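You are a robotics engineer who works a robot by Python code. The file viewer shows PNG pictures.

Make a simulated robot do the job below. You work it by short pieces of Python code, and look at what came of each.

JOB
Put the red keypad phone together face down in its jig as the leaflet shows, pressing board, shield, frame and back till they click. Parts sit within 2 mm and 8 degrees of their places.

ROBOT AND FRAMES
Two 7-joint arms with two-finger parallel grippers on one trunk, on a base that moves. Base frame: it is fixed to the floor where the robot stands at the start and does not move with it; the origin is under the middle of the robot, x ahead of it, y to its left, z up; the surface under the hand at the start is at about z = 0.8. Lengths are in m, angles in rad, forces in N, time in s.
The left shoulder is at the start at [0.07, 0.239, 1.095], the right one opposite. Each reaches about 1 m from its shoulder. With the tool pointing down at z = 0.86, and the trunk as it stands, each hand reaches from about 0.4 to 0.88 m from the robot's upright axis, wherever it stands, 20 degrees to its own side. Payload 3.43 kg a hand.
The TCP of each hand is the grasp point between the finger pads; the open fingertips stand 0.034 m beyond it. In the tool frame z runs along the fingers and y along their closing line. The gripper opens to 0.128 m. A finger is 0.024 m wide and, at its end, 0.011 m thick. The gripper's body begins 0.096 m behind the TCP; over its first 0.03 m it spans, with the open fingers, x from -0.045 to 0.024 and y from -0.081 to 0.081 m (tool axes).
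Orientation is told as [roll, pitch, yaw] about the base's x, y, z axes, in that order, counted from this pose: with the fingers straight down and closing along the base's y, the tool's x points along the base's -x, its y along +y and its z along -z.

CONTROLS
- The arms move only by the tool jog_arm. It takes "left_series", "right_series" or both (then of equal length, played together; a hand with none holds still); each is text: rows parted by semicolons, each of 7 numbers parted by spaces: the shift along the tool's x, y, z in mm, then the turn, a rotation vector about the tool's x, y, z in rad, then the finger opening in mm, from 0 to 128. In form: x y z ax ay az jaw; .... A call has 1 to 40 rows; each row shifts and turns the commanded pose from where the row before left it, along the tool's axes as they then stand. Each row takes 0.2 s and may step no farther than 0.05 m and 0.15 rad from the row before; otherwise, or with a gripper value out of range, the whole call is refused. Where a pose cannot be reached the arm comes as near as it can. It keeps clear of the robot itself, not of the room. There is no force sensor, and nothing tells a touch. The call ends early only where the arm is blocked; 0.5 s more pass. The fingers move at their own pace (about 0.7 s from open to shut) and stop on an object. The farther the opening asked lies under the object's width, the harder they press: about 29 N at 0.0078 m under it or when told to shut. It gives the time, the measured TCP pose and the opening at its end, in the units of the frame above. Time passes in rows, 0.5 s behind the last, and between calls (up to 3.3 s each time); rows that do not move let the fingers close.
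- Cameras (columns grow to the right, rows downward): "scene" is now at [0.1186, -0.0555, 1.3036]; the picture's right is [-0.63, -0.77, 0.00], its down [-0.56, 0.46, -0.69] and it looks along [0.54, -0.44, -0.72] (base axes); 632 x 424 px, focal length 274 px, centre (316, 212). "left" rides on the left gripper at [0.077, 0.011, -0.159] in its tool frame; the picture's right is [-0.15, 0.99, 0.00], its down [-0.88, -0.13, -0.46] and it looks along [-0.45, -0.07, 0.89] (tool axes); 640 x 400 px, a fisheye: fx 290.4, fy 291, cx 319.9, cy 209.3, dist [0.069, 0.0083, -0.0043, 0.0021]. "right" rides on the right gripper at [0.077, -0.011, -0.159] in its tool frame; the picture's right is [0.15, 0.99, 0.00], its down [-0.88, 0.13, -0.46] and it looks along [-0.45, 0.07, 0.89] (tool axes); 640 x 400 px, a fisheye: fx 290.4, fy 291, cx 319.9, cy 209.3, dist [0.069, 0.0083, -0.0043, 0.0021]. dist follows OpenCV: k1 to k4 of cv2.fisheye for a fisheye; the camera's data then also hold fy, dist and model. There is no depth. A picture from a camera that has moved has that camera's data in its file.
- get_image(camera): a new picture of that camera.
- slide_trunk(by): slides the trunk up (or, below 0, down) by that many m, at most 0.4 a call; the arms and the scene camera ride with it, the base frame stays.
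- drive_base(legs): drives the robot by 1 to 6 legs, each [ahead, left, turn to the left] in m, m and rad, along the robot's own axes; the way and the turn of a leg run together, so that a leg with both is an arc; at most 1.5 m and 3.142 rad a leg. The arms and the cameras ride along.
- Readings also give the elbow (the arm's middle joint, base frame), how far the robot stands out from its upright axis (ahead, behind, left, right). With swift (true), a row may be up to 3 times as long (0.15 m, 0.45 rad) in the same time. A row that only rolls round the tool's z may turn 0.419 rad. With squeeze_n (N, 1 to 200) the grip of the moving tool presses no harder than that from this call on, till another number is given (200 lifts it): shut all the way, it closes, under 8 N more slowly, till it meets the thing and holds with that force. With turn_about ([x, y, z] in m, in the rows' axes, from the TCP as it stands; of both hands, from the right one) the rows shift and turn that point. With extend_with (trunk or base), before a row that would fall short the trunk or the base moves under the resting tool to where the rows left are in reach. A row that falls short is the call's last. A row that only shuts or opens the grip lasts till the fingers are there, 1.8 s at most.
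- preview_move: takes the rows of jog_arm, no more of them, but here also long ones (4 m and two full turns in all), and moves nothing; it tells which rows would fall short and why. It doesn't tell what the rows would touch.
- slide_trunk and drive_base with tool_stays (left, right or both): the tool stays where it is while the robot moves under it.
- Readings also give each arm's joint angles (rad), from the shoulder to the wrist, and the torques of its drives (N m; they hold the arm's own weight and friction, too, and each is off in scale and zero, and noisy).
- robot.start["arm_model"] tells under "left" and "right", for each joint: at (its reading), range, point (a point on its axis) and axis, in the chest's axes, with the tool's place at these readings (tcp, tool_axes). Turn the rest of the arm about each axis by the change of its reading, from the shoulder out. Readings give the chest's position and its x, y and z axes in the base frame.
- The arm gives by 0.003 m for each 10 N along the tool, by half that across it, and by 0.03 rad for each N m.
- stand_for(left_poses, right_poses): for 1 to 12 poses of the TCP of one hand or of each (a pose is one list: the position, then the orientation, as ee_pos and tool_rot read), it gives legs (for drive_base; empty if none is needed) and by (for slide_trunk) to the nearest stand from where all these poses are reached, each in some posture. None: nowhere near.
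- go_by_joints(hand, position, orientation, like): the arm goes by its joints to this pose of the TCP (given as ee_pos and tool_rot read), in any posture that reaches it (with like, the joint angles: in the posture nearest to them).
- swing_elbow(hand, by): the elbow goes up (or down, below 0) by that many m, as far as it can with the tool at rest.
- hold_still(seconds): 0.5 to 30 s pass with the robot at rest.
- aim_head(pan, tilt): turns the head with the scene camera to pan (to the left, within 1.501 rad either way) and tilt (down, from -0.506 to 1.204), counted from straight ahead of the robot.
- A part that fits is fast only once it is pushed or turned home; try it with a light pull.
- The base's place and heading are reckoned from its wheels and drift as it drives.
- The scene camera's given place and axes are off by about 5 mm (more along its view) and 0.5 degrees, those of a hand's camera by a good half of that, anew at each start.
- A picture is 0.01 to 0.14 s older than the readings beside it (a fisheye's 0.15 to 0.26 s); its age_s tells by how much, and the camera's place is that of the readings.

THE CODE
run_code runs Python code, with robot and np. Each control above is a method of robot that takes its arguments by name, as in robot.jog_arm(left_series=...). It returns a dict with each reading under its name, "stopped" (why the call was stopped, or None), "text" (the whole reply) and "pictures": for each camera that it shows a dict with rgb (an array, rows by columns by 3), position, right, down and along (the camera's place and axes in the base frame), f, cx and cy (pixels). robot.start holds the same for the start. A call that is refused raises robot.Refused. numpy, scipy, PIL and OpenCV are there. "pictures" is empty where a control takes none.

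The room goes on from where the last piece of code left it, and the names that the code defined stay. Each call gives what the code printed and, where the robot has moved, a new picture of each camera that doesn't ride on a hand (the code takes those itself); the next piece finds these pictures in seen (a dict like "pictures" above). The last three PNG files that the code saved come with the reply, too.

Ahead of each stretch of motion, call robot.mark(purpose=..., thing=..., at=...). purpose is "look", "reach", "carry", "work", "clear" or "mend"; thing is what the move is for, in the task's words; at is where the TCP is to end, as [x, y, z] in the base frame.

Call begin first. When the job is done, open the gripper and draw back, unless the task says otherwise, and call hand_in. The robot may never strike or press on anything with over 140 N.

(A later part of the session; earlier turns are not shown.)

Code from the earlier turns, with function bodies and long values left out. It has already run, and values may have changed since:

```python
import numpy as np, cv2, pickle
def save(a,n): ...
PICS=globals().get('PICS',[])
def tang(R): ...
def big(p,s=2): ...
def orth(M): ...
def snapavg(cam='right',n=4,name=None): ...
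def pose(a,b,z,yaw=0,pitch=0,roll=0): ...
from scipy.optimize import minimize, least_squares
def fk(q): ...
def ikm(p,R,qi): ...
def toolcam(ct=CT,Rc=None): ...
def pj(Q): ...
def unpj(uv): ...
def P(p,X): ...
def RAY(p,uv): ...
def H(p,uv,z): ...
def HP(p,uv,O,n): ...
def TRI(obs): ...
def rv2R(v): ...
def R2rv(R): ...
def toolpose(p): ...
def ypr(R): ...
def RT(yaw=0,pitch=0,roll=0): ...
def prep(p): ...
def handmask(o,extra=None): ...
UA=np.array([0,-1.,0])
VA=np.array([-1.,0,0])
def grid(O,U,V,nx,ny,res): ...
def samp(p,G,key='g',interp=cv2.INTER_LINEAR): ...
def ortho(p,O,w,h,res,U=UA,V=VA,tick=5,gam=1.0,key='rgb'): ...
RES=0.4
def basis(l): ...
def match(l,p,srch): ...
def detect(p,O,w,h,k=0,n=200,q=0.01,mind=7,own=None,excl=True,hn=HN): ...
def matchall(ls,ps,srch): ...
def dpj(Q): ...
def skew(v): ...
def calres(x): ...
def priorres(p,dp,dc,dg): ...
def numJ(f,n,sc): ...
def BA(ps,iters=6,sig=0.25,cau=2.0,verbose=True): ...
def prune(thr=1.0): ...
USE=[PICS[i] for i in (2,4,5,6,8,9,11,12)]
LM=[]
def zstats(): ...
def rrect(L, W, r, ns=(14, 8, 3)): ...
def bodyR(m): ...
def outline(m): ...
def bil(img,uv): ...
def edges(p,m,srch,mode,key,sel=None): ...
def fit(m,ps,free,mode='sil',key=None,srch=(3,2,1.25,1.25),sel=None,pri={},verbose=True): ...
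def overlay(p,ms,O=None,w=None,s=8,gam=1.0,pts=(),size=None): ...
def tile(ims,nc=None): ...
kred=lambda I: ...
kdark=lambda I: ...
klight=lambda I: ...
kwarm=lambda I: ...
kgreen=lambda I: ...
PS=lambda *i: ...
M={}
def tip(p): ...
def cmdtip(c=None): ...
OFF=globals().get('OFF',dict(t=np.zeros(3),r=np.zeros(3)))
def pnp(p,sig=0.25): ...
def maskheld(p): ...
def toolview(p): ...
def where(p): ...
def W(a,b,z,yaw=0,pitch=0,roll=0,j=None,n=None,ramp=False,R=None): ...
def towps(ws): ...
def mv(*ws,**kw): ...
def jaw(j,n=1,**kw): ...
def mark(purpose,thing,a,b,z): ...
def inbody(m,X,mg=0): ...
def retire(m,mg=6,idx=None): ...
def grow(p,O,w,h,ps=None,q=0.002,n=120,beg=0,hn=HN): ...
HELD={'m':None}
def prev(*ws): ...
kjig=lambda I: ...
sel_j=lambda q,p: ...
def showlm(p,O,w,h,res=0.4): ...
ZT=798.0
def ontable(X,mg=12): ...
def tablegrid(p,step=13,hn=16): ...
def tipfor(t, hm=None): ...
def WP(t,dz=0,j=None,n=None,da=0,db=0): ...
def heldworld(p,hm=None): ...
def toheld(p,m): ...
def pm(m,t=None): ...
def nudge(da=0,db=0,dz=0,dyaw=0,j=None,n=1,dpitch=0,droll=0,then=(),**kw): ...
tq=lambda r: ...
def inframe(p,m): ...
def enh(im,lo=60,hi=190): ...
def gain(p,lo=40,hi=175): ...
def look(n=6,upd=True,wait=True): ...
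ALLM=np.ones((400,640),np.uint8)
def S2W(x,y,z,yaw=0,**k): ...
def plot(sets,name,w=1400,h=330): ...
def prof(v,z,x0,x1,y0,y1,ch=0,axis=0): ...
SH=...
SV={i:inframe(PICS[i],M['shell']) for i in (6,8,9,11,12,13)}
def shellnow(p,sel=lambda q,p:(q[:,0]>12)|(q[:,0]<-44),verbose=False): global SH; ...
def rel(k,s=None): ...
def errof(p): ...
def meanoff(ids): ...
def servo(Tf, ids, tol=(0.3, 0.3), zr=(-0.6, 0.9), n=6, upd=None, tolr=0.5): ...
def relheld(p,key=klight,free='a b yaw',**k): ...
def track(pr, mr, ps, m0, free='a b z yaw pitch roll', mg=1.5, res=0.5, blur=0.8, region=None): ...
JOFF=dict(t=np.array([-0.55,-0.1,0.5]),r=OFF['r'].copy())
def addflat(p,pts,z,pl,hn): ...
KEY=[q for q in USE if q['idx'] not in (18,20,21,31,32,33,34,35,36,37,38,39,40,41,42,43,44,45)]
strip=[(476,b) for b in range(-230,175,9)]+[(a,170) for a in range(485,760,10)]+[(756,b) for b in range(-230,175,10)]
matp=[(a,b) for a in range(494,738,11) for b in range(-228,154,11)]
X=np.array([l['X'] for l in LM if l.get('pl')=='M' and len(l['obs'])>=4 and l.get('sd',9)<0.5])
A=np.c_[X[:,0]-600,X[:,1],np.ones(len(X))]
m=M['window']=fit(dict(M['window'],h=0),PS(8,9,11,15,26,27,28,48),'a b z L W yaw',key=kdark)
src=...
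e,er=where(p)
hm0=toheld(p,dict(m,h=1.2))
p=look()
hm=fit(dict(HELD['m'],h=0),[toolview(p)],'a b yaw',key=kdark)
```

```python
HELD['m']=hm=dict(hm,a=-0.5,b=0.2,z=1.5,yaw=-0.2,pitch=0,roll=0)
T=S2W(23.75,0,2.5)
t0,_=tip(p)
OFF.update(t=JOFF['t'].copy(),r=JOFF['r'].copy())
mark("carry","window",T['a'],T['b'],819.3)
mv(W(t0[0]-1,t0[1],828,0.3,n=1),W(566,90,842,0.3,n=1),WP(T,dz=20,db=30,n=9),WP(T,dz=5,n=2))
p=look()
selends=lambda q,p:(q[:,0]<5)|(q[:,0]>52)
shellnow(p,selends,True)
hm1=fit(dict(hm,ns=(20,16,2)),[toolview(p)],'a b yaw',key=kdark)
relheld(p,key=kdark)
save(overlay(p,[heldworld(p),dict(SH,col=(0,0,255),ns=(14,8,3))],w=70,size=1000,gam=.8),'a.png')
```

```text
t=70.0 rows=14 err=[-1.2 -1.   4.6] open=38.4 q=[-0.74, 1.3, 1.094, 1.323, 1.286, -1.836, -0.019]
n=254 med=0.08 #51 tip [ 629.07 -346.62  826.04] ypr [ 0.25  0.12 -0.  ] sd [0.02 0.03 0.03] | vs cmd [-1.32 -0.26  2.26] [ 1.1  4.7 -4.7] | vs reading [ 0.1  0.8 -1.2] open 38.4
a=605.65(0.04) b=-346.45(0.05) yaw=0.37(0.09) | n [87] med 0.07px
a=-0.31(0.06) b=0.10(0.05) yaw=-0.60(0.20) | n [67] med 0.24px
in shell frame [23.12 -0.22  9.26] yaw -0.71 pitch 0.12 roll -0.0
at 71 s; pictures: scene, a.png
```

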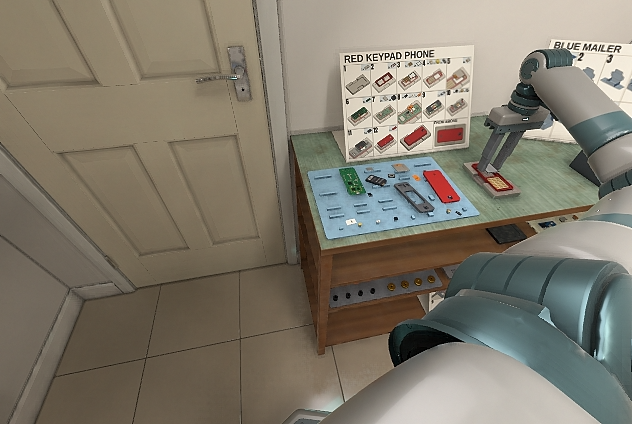

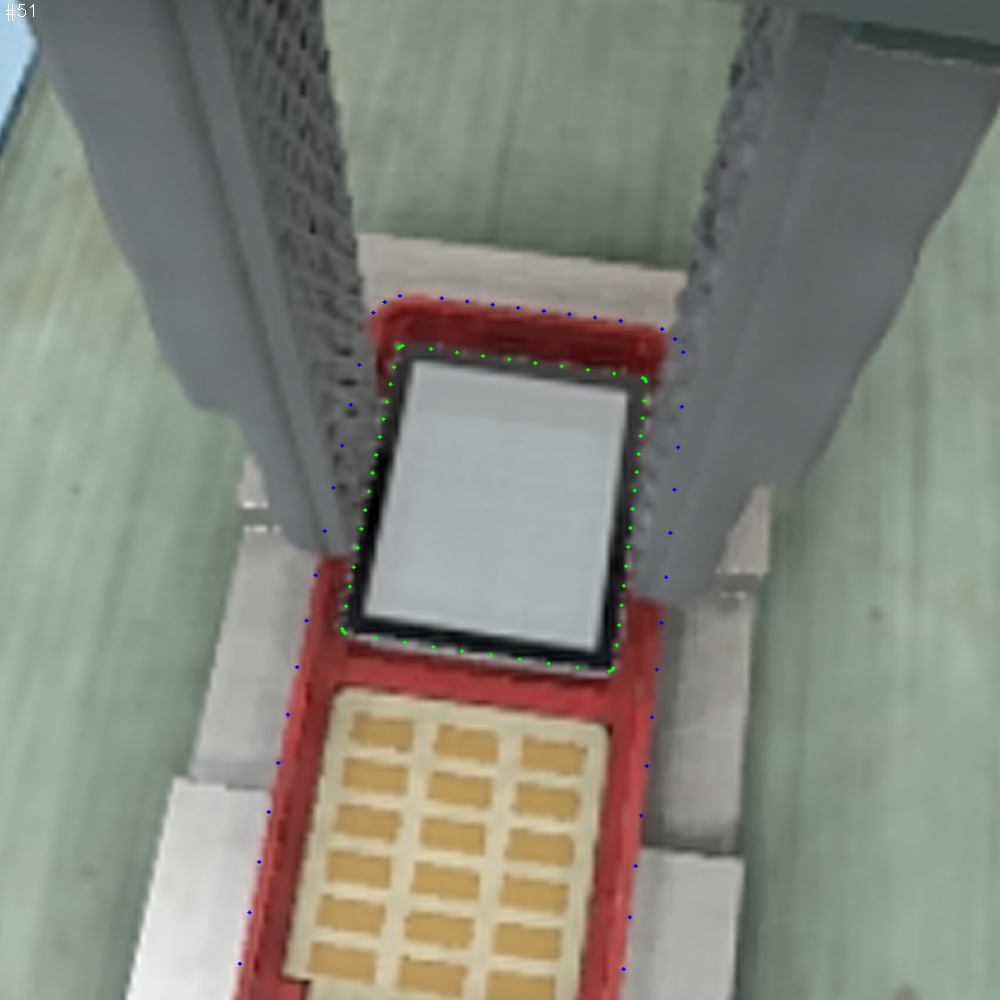

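```python
HELD['m']=hm=dict(hm,a=-0.35,b=0.13,yaw=-0.55)
e,er=errof(p); OFF['t']=0.7*e+0.3*JOFF['t']; OFF['r']=er
T=S2W(23.75,0,2.5)
mv(WP(T,n=2))
p=look(upd=False); shellnow(p,selends); c=relheld(p,key=kdark)
```

```text
t=71.5 rows=2 err=[-0.7 -0.6  3.5] open=38.4 q=[-0.738, 1.292, 1.084, 1.33, 1.285, -1.82, -0.031]
n=234 med=0.07 #52 tip [ 629.84 -346.31  819.46] ypr [ 1.07 -0.19 -0.05] sd [0.02 0.03 0.03] | vs cmd [-0.99 -0.1   1.91] [ 0.4  1.4 -2. ] | vs reading [-0.3  0.8 -0.5] open 38.4
in shell frame [23.95  0.11  2.68] yaw 0.09 pitch -0.19 roll -0.04
at 72 s; pictures: scene
```

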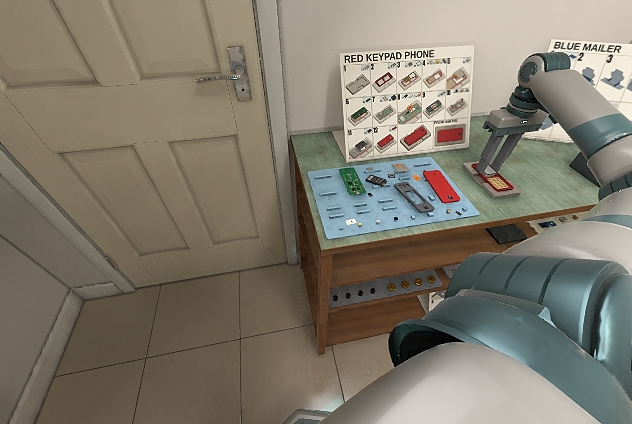

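```python
mark("clear","window",629,-346,835)
jaw(43); HELD['m']=None
p=look(upd=False); shellnow(p,selends)
k=fit(dict(M['window'],**S2W(23.75,0,-6.5),h=0),[dict(p,mask=ALLM)],'a b z yaw',key=lambda I:-I[...,0]); rel(k)
save(tile([overlay(p,[k],w=45,size=700,gam=.8),overlay(p,[],O=[k['a'],k['b'],k['z']],w=45,size=700,gam=.8)]),'a.png')
M['mic']=fit(dict(a=505,b=31,z=813,h=3,L=5.5,W=8.5,r=2,yaw=0,ns=(4,6,2),al=.5),PS(8,15,26,27,48,49),'a b z h L W yaw',key=kred,srch=(4,3,2,1.25))
M['sens']=fit(dict(a=505,b=77,z=813,h=3,L=6,W=8,r=2,yaw=0,ns=(4,6,2),al=.5),PS(8,15,26,27,48,49),'a b z h L W yaw',key=kred,srch=(4,3,2,1.25))
M['ear']=fit(dict(a=501,b=-182,z=806,h=3,L=14.5,W=6,r=2.5,yaw=28,ns=(8,2,2),al=.5),PS(8,15,16,24,26),'a b z L W yaw',key=lambda I:-I[...,2],srch=(3,2,1.25))
save(tile([overlay(PICS[i],M[k],w=11,size=300) for k,ii in (('mic',(8,15,27,49)),('sens',(8,15,27,49)),('ear',(8,15,24,26))) for i in ii],4),'b.png')
```

```text
t=72.6 open=42.7 stopped=None
n=235 med=0.08 #53 tip [ 630.13 -346.49  819.94] ypr [ 1.06 -0.11 -0.03] sd [0.02 0.03 0.03] | vs cmd [-0.71 -0.28  2.39] [ 0.7  2.8 -2.1] | vs reading [-0.8 -0.1 -0.3] open 42.7
a=630.43(0.13) b=-346.14(0.05) z=809.65(0.38) yaw=0.53(0.20) | n [55] med 0.16px
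in shell frame [24.78  0.13 -8.63] yaw 0.14 pitch 0 roll 0
a=505.97(0.04) b=31.48(0.08) z=808.91(0.46) h=-4.25(0.87) L=4.40(0.11) W=10.03(0.23) yaw=2.55(1.25) | n [28, 28, 28, 28, 28, 28] med 0.59px
a=505.78(0.02) b=77.12(0.03) z=813.26(0.15) h=2.28(0.29) L=6.09(0.06) W=7.69(0.08) yaw=-0.13(1.32) | n [28, 28, 28, 28, 28, 28] med 0.08px
a=499.23(0.05) b=-182.10(0.04) z=806.20(0.05) L=14.72(0.10) W=6.04(0.07) yaw=26.33(0.63) | n [28, 23, 28, 28, 28] med 0.07px
at 73 s; pictures: scene, a.png, b.png
```

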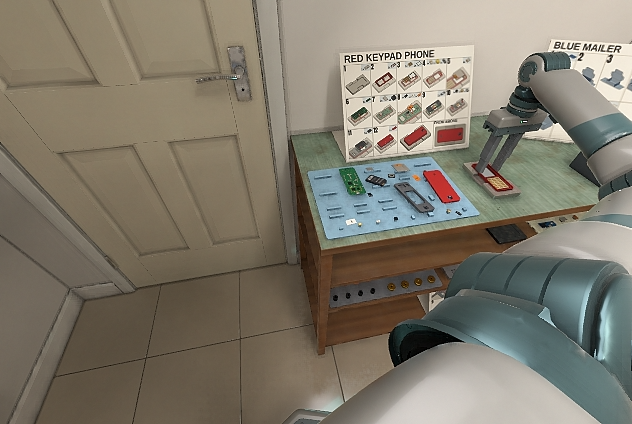

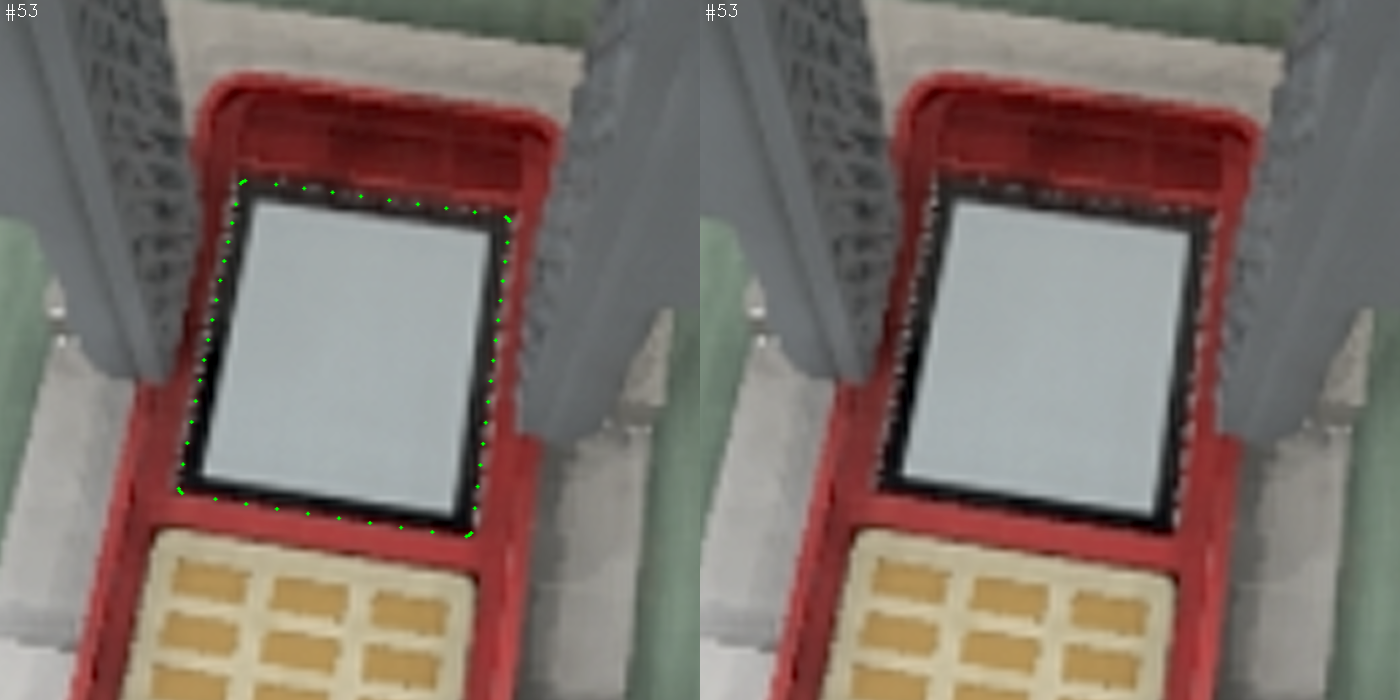

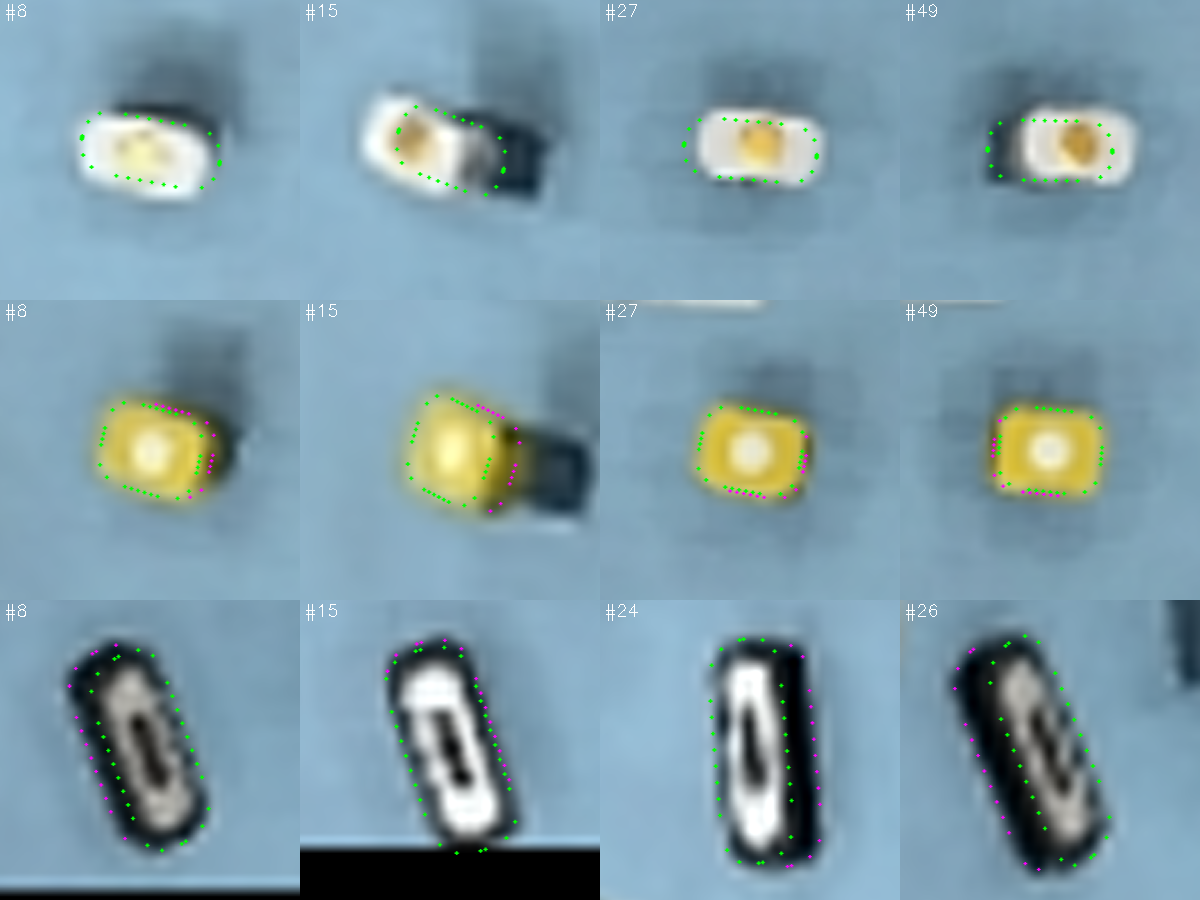

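```python
q=PICS[52]; inner=fit(dict(heldworld(q,hm),L=40.5,W=32.5,r=0.3,h=0,ns=(20,16,1)),[dict(q,mask=ALLM)],'a b L W yaw',key=klight)
k=fit(dict(inner,z=811),[dict(p,mask=ALLM)],'a b z yaw pitch roll',key=klight,srch=(8,4,2,1.25)); rel(k)
M['mic']=fit(dict(a=505.8,b=31.5,z=813,h=0,L=5.3,W=8.7,r=2,yaw=0,ns=(4,6,2),al=.5),PS(8,26,27,48,49),'a b z L W r yaw',key=lambda I:I[...,0],srch=(3,2,1.25),mode='top')
M['sens']=fit(dict(M['sens'],h=3),PS(8,15,26,27,48,49),'a b z L W r yaw',key=lambda I:I[...,0]+I[...,1]-2*I[...,2],srch=(3,2,1.25))
SV.update({i:inframe(PICS[i],SH) for i in (47,51,52,53)})
print(SV[51]['C'],SV[47]['C'])
def avgo(ids,O,w,h,res,lo,hi):
    ims=[ortho(SV[i],np.array(O,float),w,h,res,tick=0)[...,0].astype(float) for i in ids]
    g=np.mean([i/np.median(i) for i in ims],0); g=(np.clip((g-lo)/(hi-lo),0,1)*255).astype(np.uint8)
    t=ortho(dict(SV[ids[0]],rgb=np.zeros((400,640,3),np.uint8)),np.array(O,float),w,h,res,tick=2)
    return np.maximum(np.dstack([g]*3),t)
save(tile([avgo(ids,[-55,8,-5.9],36,18,0.05,.6,1.3) for ids in ((51,52,53),(12,13),(23,24),(47,29))],2),'a.png')
save(tile([avgo(ids,[54,-5,-5.9],44,18,0.06,.65,1.3) for ids in ((53,),(12,13),(23,24),(47,29),(6,),(9,11))],2),'b.png')
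```

```text
a=629.51(0.05) b=-346.17(0.04) L=40.65(0.10) W=32.82(0.08) yaw=0.53(0.17) | n [76] med 0.11px
a=630.23(0.19) b=-346.13(0.05) z=810.00(0.49) yaw=0.47(0.21) pitch=0.60(0.48) roll=-0.30(0.88) | n [76] med 0.12px
in shell frame [24.58  0.14 -8.29] yaw 0.08 pitch 0.6 roll -0.3
a=506.01(0.03) b=31.08(0.04) z=812.89(0.12) L=5.01(0.06) W=8.90(0.08) r=2.00(0.14) yaw=1.10(1.05) | n [28, 28, 28, 28, 28] med 0.13px
a=505.77(0.02) b=77.13(0.03) z=813.62(0.09) L=6.07(0.05) W=7.56(0.07) r=2.27(0.13) yaw=-0.31(1.63) | n [28, 28, 28, 28, 28, 28] med 0.08px
[-52.60156342  -8.39279359 192.9281251 ] [-103.69050996   -8.44759498  185.37316556]
at 73 s; pictures: a.png, b.png
```

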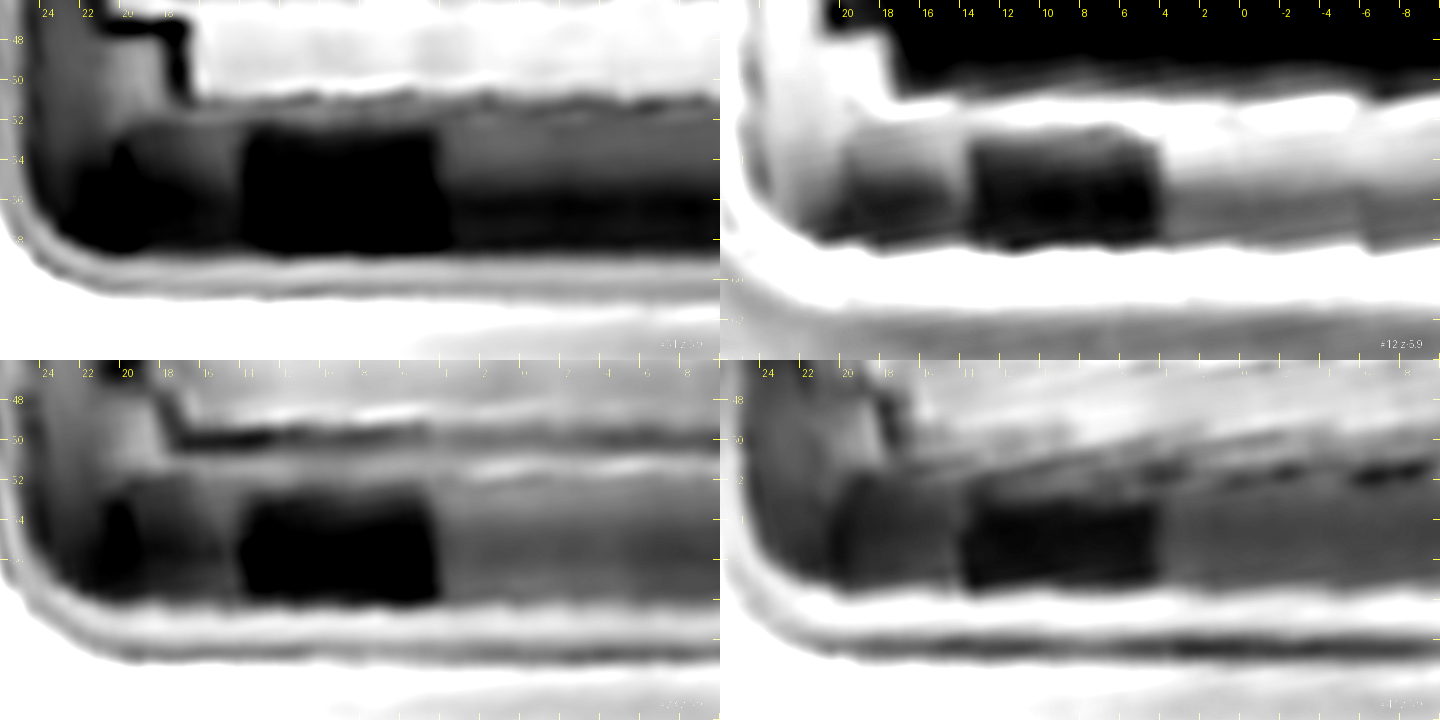

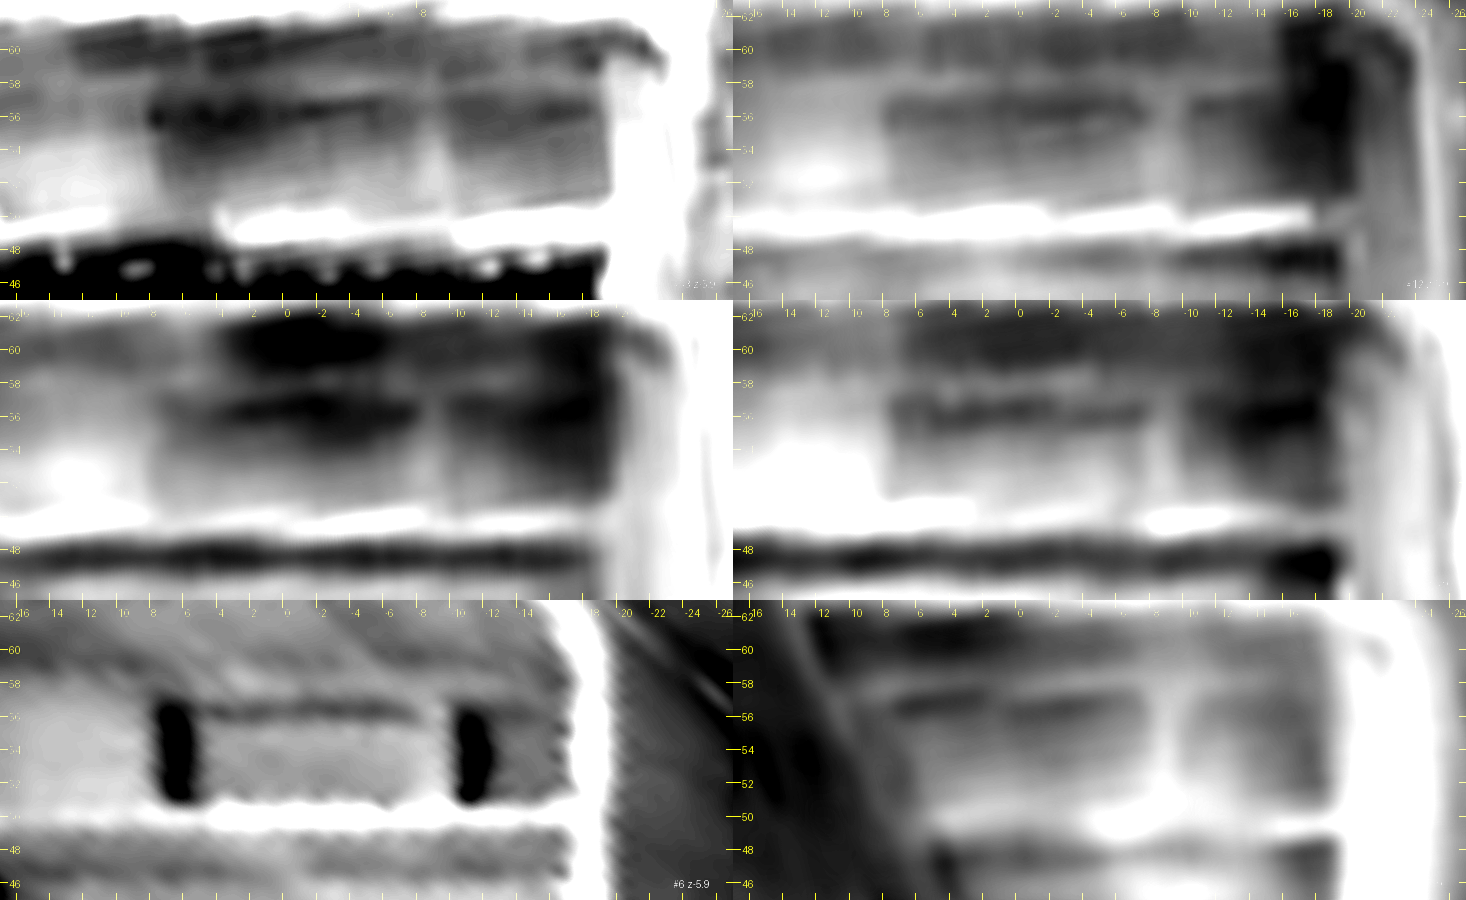

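```python
lib11=r'''
def offnear(a,b,yaw=0,k=3):
    c=[]
    for q in PICS[26:]:
        if q.get('cam')!='right' or 'C' not in q or q.get('contact'): continue
        t,R=tip(q); d=np.hypot(t[0]-a,t[1]-b)+3*abs((ypr(R)[0]-yaw+180)%360-180); c.append((d+0.5*(len(PICS)-q['idx']),q['idx']))
    c.sort(); ids=[i for _,i in c[:k]]; e=[errof(PICS[i]) for i in ids]
    OFF['t']=np.mean([x[0] for x in e],0); OFF['r']=np.mean([x[1] for x in e],0)
def here(dz=0,**k):
    t,R=cmdtip(); return W(*(t+OFF['t']+[0,0,dz]),R=rv2R(OFF['r'])@R,**k)
def travel(w,j=None,zt=843,lift=14,rest=None,**kw):
    # rise, cross at height zt while turning, and come down onto w
    h=here(); t0,R0_=h['t'],h['R']; t1=w['t']; d=(t1-t0)*[1,1,0]; D=np.linalg.norm(d); u=d/max(D,1e-6); s=min(30,D/3)
    y0=ypr(R0_); y1=ypr(w['R']); yw=w.get('yawto',y1[0]); y0[0]=kw.pop('yawfrom',y0[0]); dy=np.array([yw-y0[0],y1[1]-y0[1],y1[2]-y0[2]])
    ws=[W(*(t0+[0,0,lift]),R=R0_,n=1,j=kw.pop('j0',None))]
    n=max(int(np.ceil((D-2*s)/42))+1,int(np.ceil(abs(dy[0])/7.6)),2)
    A=np.r_[(t0+u*s)[:2],zt]; B=np.r_[(t1-u*s)[:2],zt]
    for k in range(n+1):
        f=k/n; ws.append(W(*(A+(B-A)*f),*(y0+dy*(k+0.5)/(n+1)),j=j))
    ws.append(dict(w,n=2,j=j)); return mv(*ws,**kw)
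def grasp(m,dx=0,dz=-1.4,yaw=None,j=None,n=2,up=0,pitch=0):
    yaw=m['yaw'] if yaw is None else yaw; c=np.array([m['a'],m['b'],m['z']])+rv2R([0,0,np.radians(yaw)])@[dx,0,0]
    w=W(c[0],c[1],c[2]+dz+up,yaw,pitch,j=j,n=n); w['yawto']=yaw; return w
'''
open('lib11.py','w').write(lib11); exec(lib11)
m=M['mic']=dict(M['mic'],h=3,yaw=0.3)
offnear(m['a'],m['b']); print(OFF)
mark("reach","microphone",m['a']+6,m['b'],811.5)
travel(grasp(m,dx=6,up=8),j=15,lift=12)
p=look()
save(overlay(p,[m],w=40,size=900),'a.png')
```

```text
{'t': array([-0.36613182,  0.17387515,  1.16342334]), 'r': array([-0.00454016,  0.00158119, -0.0005689 ])}
t=77.0 rows=13 err=[1.7 0.6 2.2] open=15.9 q=[-0.756, 1.574, 0.756, 2.332, 1.574, -1.567, 1.246]
n=117 med=0.29 #54 tip [513.6   32.22 819.08] ypr [0.39 0.27 0.11] sd [0.05 0.04 0.08] | vs cmd [1.22 1.29 0.75] [-2.6  6.3  1. ] | vs reading [ 0.4  0.6 -1.1] open 15.9
at 78 s; pictures: scene, a.png
```

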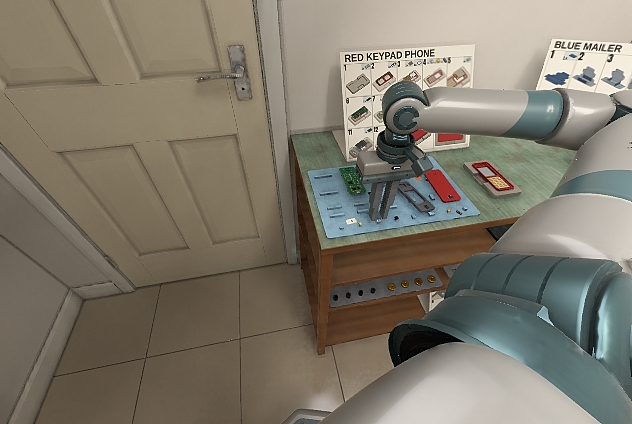

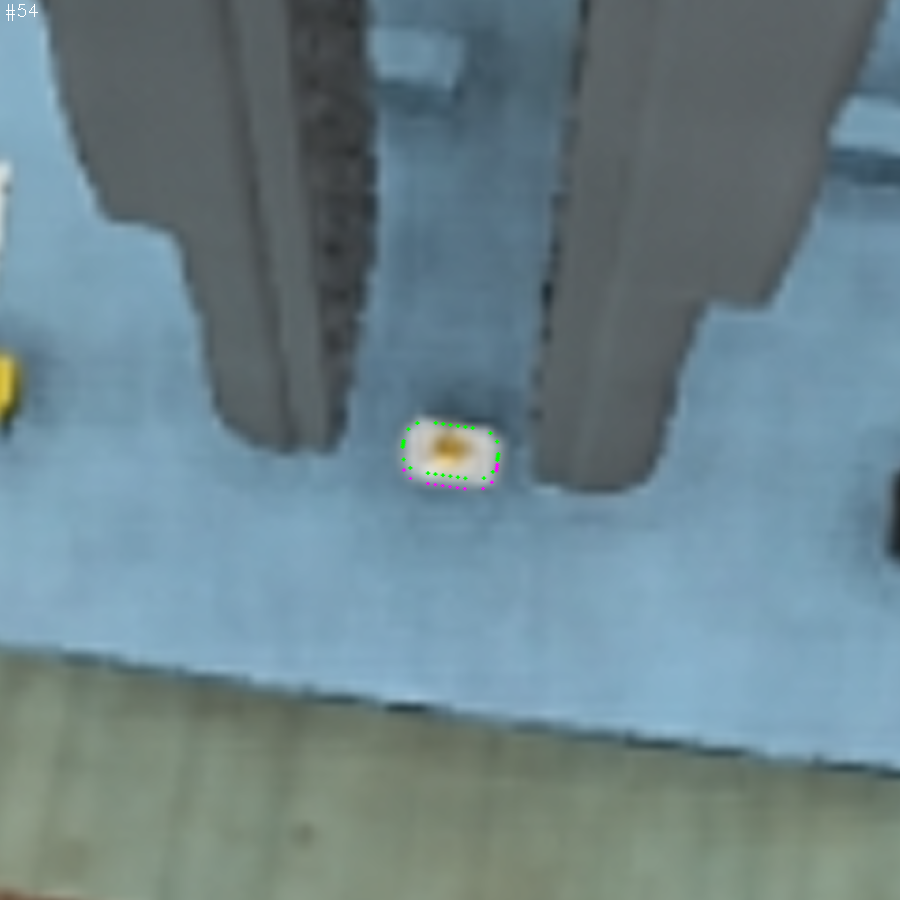

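```python
kR=lambda I:I[...,0]
m=M['mic']=fit(dict(m,ns=(3,6,2)),PS(8,26,27,49,54),'a b L W',key=kR,sel=lambda q,p:(np.abs(q[:,0])>2.2)|(abs(p['C'][1]-31)<30))
e,er=errof(p); OFF['t']=0.75*e+0.25*OFF['t']; OFF['r']=er
mv(grasp(m,dx=6,dz=-1.5,j=12.5))
p=look(upd=False); hm0=toheld(p,m); pm(hm0)
fit(hm0,[toolview(p)],'a b',key=kR);
```

```text
a=506.16(0.03) b=31.02(0.04) L=4.72(0.06) W=8.86(0.09) | n [12, 26, 26, 12, 26] med 0.19px
t=78.4 rows=2 err=[0.8 1.6 2.9] open=13.3 q=[-0.761, 1.56, 0.745, 2.342, 1.55, -1.562, 1.248]
n=106 med=0.26 #55 tip [511.69  30.09 812.51] ypr [ 0.4  -0.11  0.05] sd [0.04 0.04 0.07] | vs cmd [0.75 0.33 1.88] [-1.8  4.3  2.7] | vs reading [-0.1 -0.8 -1.2] open 13.3
a=-5.52 b=0.96 z=0.39 yaw=-0.10 pitch=0.11 roll=-0.05 
a=-5.51(0.06) b=0.70(0.08) | n [26] med 0.11px
at 79 s; pictures: scene
```

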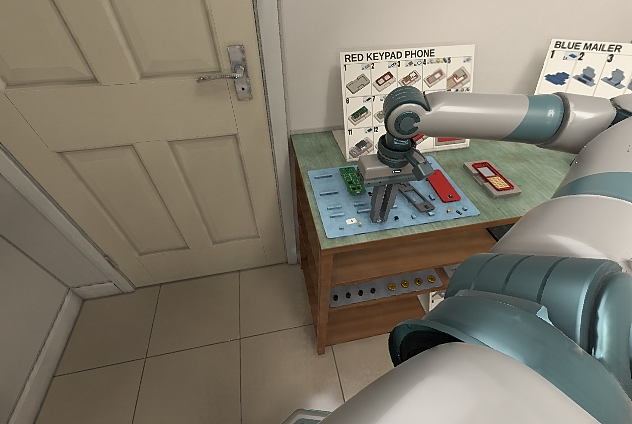

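```python
nudge(0,0.45,-1.0)
p=look(upd=False); hm0=toheld(p,m); pm(hm0)
fit(hm0,[toolview(p)],'a b',key=kR);
```

```text
t=79.7 rows=1 err=[1.4 0.3 1.3] open=13.3 q=[-0.763, 1.562, 0.742, 2.342, 1.545, -1.557, 1.248]
n=102 med=0.28 #56 tip [511.96  30.1  810.42] ypr [ 0.39 -0.12  0.01] sd [0.04 0.04 0.07] | vs cmd [ 1.02 -0.12  0.79] [-2.4  4.2  2.5] | vs reading [-0.2  0.2 -0.6] open 13.3
a=-5.79 b=0.96 z=2.48 yaw=-0.09 pitch=0.12 roll=-0.01 
a=-5.57(0.07) b=0.89(0.09) | n [26] med 0.24px
at 80 s; pictures: scene
```

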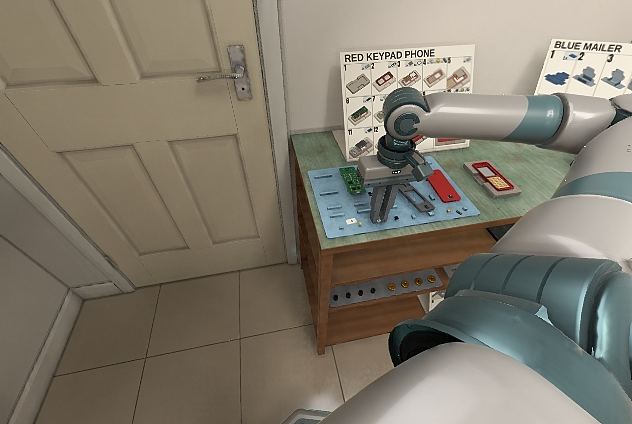

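```python
jaw(0,squeeze_n=4)
retire(m); HELD['m']=dict(hm0,a=-5.6,b=0.15)
p=look(upd=False); pm(toheld(p,m))
hm=fit(HELD['m'],[toolview(p)],'a b yaw',key=kR)
save(overlay(toolview(p),hm,w=20,size=800),'a.png')
```

```text
t=80.9 open=8.1 stopped=None
n=102 med=0.27 #57 tip [512.12  30.13 810.28] ypr [ 0.4  -0.06  0.05] sd [0.04 0.04 0.07] | vs cmd [ 1.18 -0.08  0.64] [-1.7  5.3  2.7] | vs reading [-0.3  0.1 -0.6] open 8.1
a=-5.94 b=0.93 z=2.62 yaw=-0.10 pitch=0.06 roll=-0.05 
a=-5.29(0.06) b=0.37(0.12) yaw=-0.46(2.65) | n [26] med 0.15px
at 81 s; pictures: scene, a.png
```

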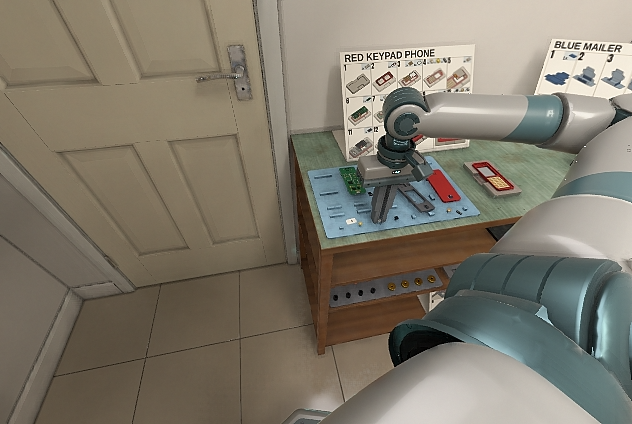

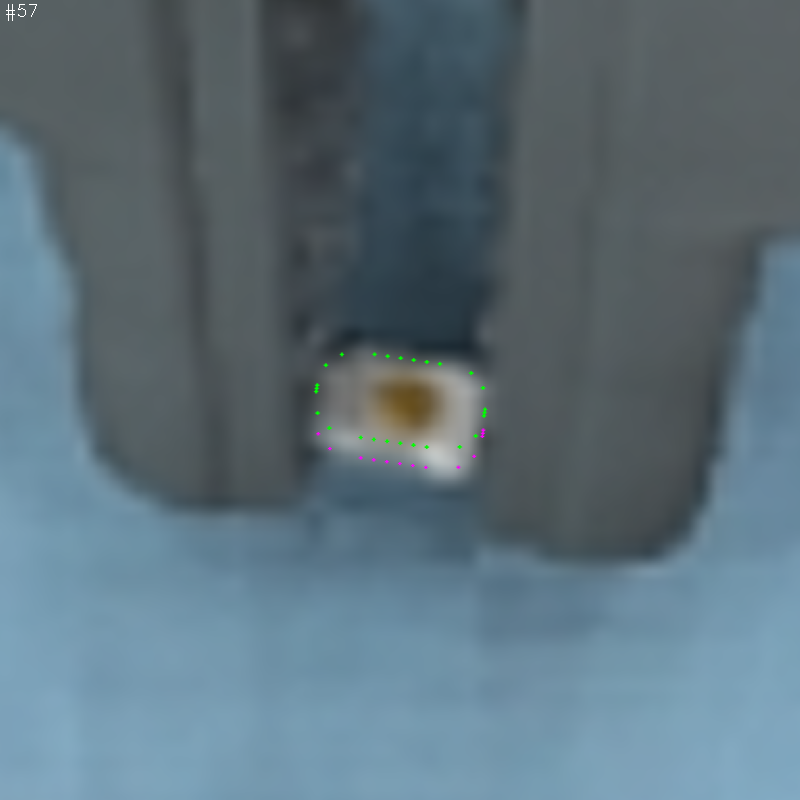

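```python
def blob(p,m,key,rad=3.0,off=(0,0),frac=0.4):
    c=np.array([m['a'],m['b'],m['z']])+bodyR(m)@[off[0],off[1],0]
    for it in range(4):
        G=grid(c,UA,VA,41,41,rad/20); I=key(samp(p,G,'rgb',cv2.INTER_CUBIC).astype(float)); ins=np.linalg.norm(G-c,axis=2)<=rad
        lo,hi=np.percentile(I[ins],15),I[ins].max(); w=np.maximum(I-(lo+frac*(hi-lo)),0)*ins
        c=(G*w[...,None]).sum((0,1))/w.sum()
    return c
for i in (8,26,27,49,54,55,56): print(i,blob(PICS[i],m,kwarm).round(2))
print('held',blob(toolview(p),hm,kwarm).round(2))
HELD['m']=hm=dict(hm,a=-5.6,b=0.2,z=2.6,yaw=0,pitch=0,roll=0)
T=S2W(-55.4,8.9,3.6)
offnear(T['a'],T['b'],k=4); print(OFF)
mark("carry","microphone",T['a']+5.6,T['b'],819.3)
OFF0=dict(OFF); e,er=errof(p); h0=tip(p)[0]
travel(WP(T,dz=6),lift=14)
p=look(upd=False)
selfar=lambda q,p:(q[:,0]>-20)|(np.abs(q[:,1])>24)&(q[:,0]>-30)|(q[:,0]<-58)
save(overlay(p,[heldworld(p),dict(SH,col=(0,0,255))],w=60,size=1000,gam=.8),'a.png')
print('held',blob(toolview(p),hm,kwarm).round(2))
```

```text
8 [506.2   31.19 812.89]
26 [506.16  31.01 812.89]
27 [506.2   31.02 812.89]
49 [506.12  30.95 812.89]
54 [506.12  31.17 812.89]
55 [506.21  31.19 812.89]
56 [506.24  31.18 812.89]
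held [-5.4  -0.04  2.48]
{'t': array([-0.51272947,  0.30305043,  0.98767682]), 'r': array([0.00163149, 0.00194473, 0.00125744])}
t=84.6 rows=13 err=[-0.7  0.2  3.8] open=8.1 q=[-0.841, 1.134, 1.285, 1.578, 1.264, -1.953, 0.038]
n=254 med=0.08 #58 tip [ 556.87 -338.83  826.6 ] ypr [ 0.39  0.33 -0.2 ] sd [0.02 0.03 0.03] | vs cmd [ 0.57 -0.44  2.31] [-2.   7.6  1.1] | vs reading [ 0.6  0.  -1.1] open 8.1
held [-5.37 -0.02  2.6 ]
at 85 s; pictures: scene, a.png
```

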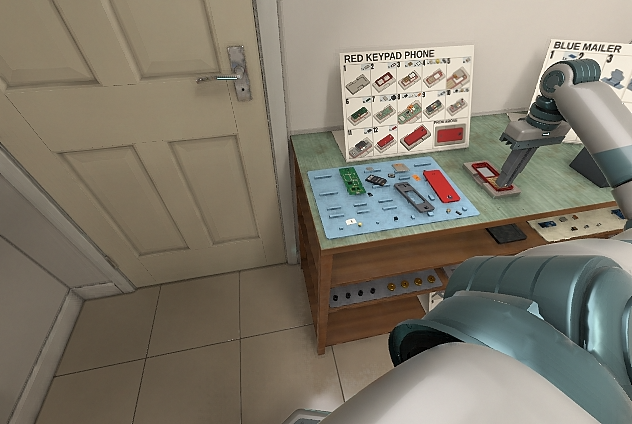

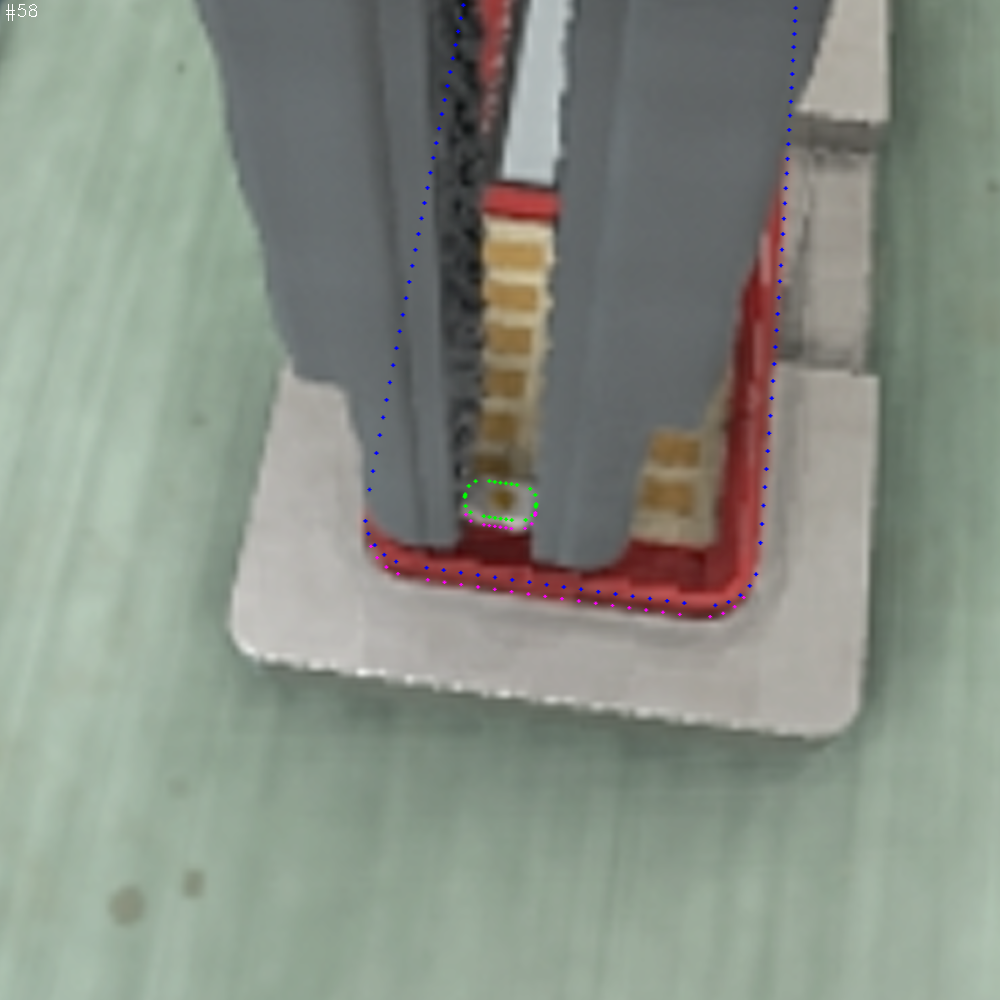

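```python
HELD['m']=hm=dict(hm,a=-5.4,b=0.0)
selnear=lambda q,p:(q[:,0]<5)
fit(SH,[p],'a b',key=kred); pm(SH)
e,er=errof(p); OFF['t']=0.7*e+0.3*OFF['t']; OFF['r']=er
mv(WP(T,n=2))
p=look(upd=False); fit(SH,[p],'a b',key=kred); c=rel(heldworld(p))
```

```text
a=605.96(0.10) b=-346.30(0.12) | n [24] med 0.64px
a=605.65 b=-346.44 z=818.28 yaw=0.39 pitch=0.00 roll=0.00 
t=86.1 rows=2 err=[ 0.5 -0.1  2.7] open=8.1 q=[-0.836, 1.121, 1.271, 1.585, 1.26, -1.934, 0.037]
n=234 med=0.07 #59 tip [ 555.69 -338.05  818.76] ypr [ 0.4  -0.07  0.2 ] sd [0.02 0.03 0.03] | vs cmd [ 0.34 -0.39  1.39] [1.6 6.4 1.4] | vs reading [ 0.3 -0.3 -1.6] open 8.1
a=605.80(0.15) b=-346.18(0.13) | n [12] med 0.20px
in shell frame [-55.31   8.72   3.07] yaw 0.01 pitch -0.07 roll 0.2
at 87 s; pictures: scene
```

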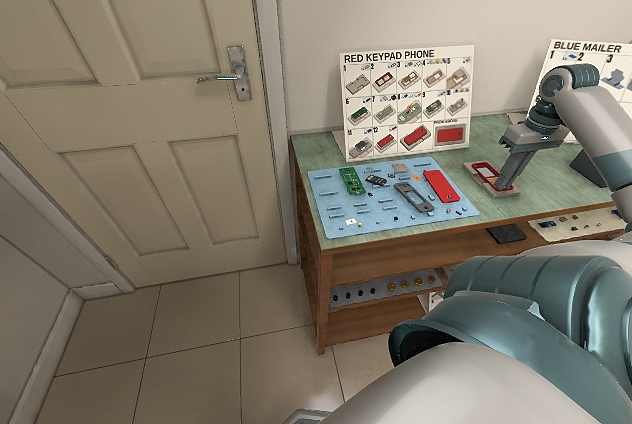

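```python
selc=lambda q,p:((q[:,1]<-24)&(q[:,0]<-30))|((q[:,0]<-56)&(q[:,1]<-10))
ss={}
for i in (47,53,58,59):
    ss[i]=fit(dict(SH,h=5.4),[dict(PICS[i],mask=ALLM)],'a b',key=kred,sel=selc)
d=np.array([ss[59]['a']-ss[47]['a'],ss[59]['b']-ss[47]['b']]); print(d)
save(overlay(p,[dict(SH,col=(0,0,255))],O=[556,-345,818],w=35,size=1000,gam=.8),'a.png')
if np.abs(d).max()<0.3:
    mark("clear","microphone",556,-338,835)
    jaw(12.5); HELD['m']=None
    p=look(upd=False)
    k=dict(m,**S2W(-55.4,8.9,-4.5)); c=blob(p,k,kwarm,rad=2.5); rel(dict(k,a=c[0],b=c[1]))
    save(tile([overlay(p,[k],w=16,size=700,gam=.8),overlay(p,[],O=[k['a'],k['b'],k['z']],w=16,size=700,gam=.8)]),'b.png')
```

```text
a=606.13(0.11) b=-346.38(0.09) | n [14] med 0.13px
a=605.70(0.08) b=-346.37(0.06) | n [18] med 0.07px
a=606.61(0.10) b=-346.39(0.08) | n [18] med 0.09px
a=606.01(0.14) b=-346.35(0.08) | n [18] med 0.14px
[-0.11323071  0.03505764]
t=87.1 open=12.1 stopped=None
n=234 med=0.08 #60 tip [ 555.98 -338.19  819.47] ypr [ 0.4  -0.01  0.23] sd [0.02 0.03 0.03] | vs cmd [ 0.63 -0.53  2.1 ] [2.  7.5 1.4] | vs reading [ 0.6 -0.5 -0.3] open 12.1
in shell frame [-59.06   9.61  -4.5 ] yaw 0.0 pitch 0 roll 0
at 88 s; pictures: scene, a.png, b.png
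```

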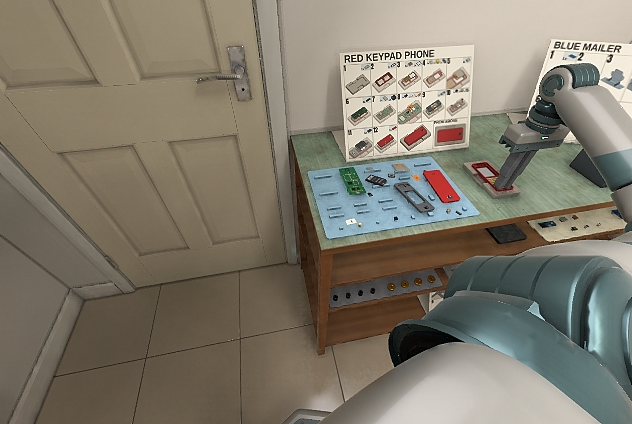

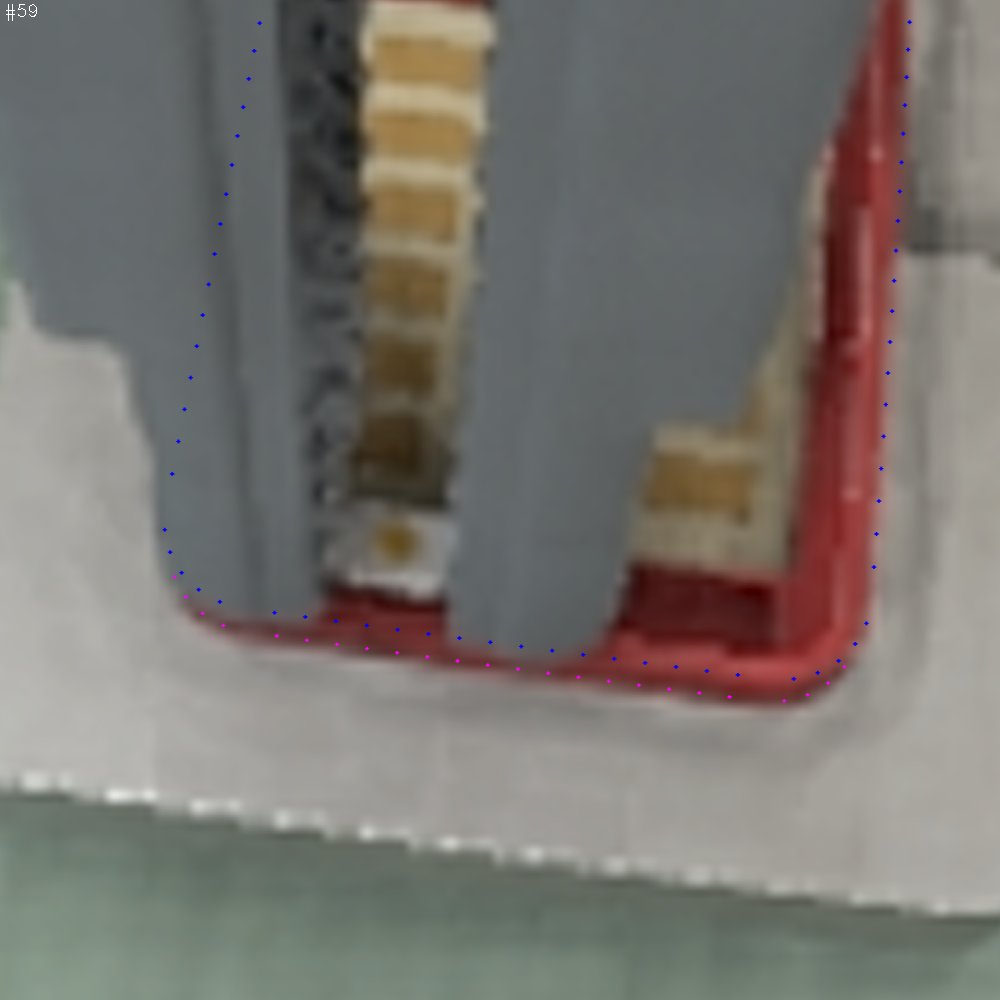

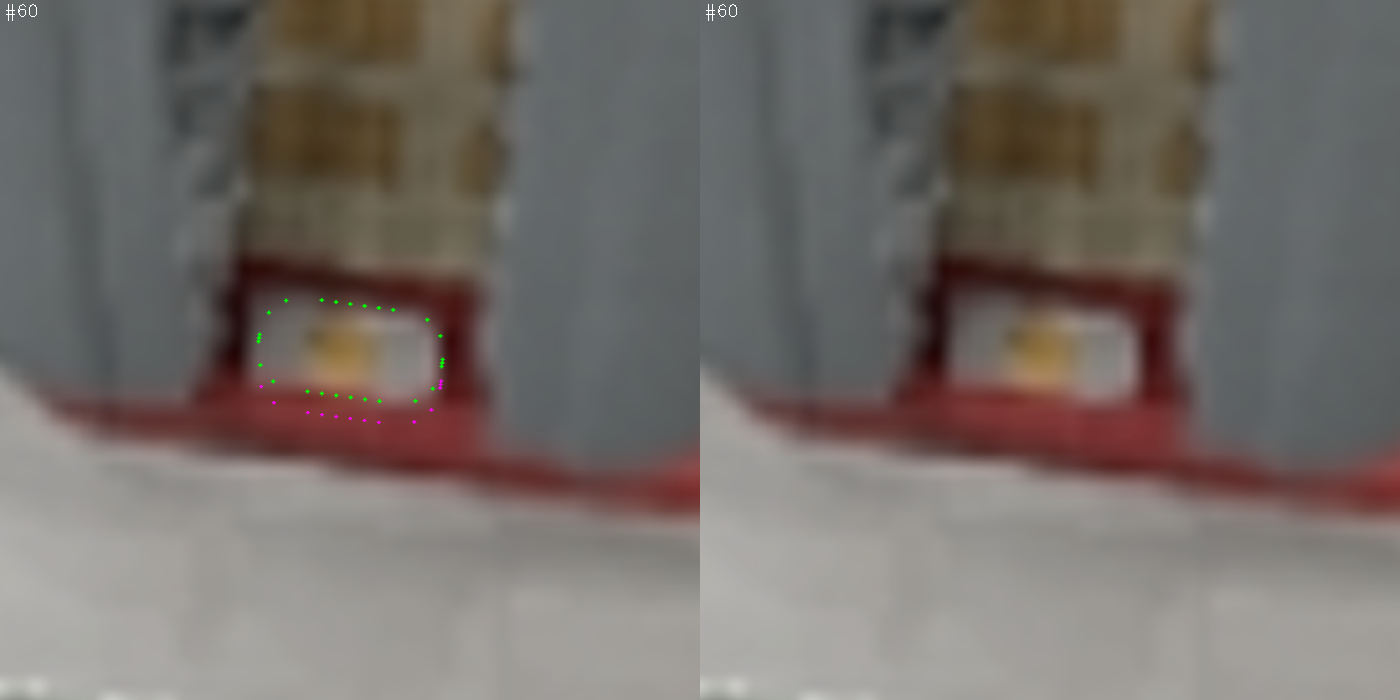

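```python
kyel=lambda I:I[...,0]+I[...,1]-2*I[...,2]
m=M['sens']=fit(dict(M['sens'],yaw=0.3),PS(8,15,26,27,48,49,54,55),'a b z h L W',key=kyel)
print(TRI([(PICS[i],P(PICS[i],blob(PICS[i],m,lambda I:I[...,2],rad=2.2))) for i in (8,15,26,27,48,49,54,55)]))
OFF['t']=errof(PICS[60])[0]; h=here()
offnear(m['a'],m['b']); print(OFF)
mark("reach","yellow sensor",m['a']+6,m['b'],811.5)
travel(grasp(m,dx=6,up=7),j=14,lift=14)
p=look(upd=False)
save(overlay(p,[m],w=25,size=700),'a.png')
```

```text
a=505.78(0.02) b=77.13(0.03) z=813.26(0.12) h=2.10(0.22) L=6.16(0.05) W=7.73(0.07) | n [28, 28, 28, 28, 28, 28, 28, 28] med 0.07px
(array([505.73,  77.11, 813.16]), [[0.0, 0.1], [0.0, -0.0], [0.1, 0.1], [0.1, 0.0], [-0.0, -0.1], [-0.1, -0.0], [-0.1, -0.0], [-0.0, -0.1]])
{'t': array([1.14100689, 0.36408183, 0.72732821]), 'r': array([-0.00226383,  0.00525728,  0.00206017])}
t=91.0 rows=14 err=[-1.2  1.5  4.1] open=14.3 q=[-0.845, 1.73, 0.78, 2.363, 1.588, -1.445, 1.391]
n=105 med=0.32 #61 tip [509.01  76.74 820.89] ypr [ 0.38 -0.05  0.07] sd [0.07 0.06 0.12] | vs cmd [-1.63 -0.05  2.76] [-1.1  4.4  3.5] | vs reading [-0.2 -1.  -1.2] open 14.3
at 91 s; pictures: scene, a.png
```

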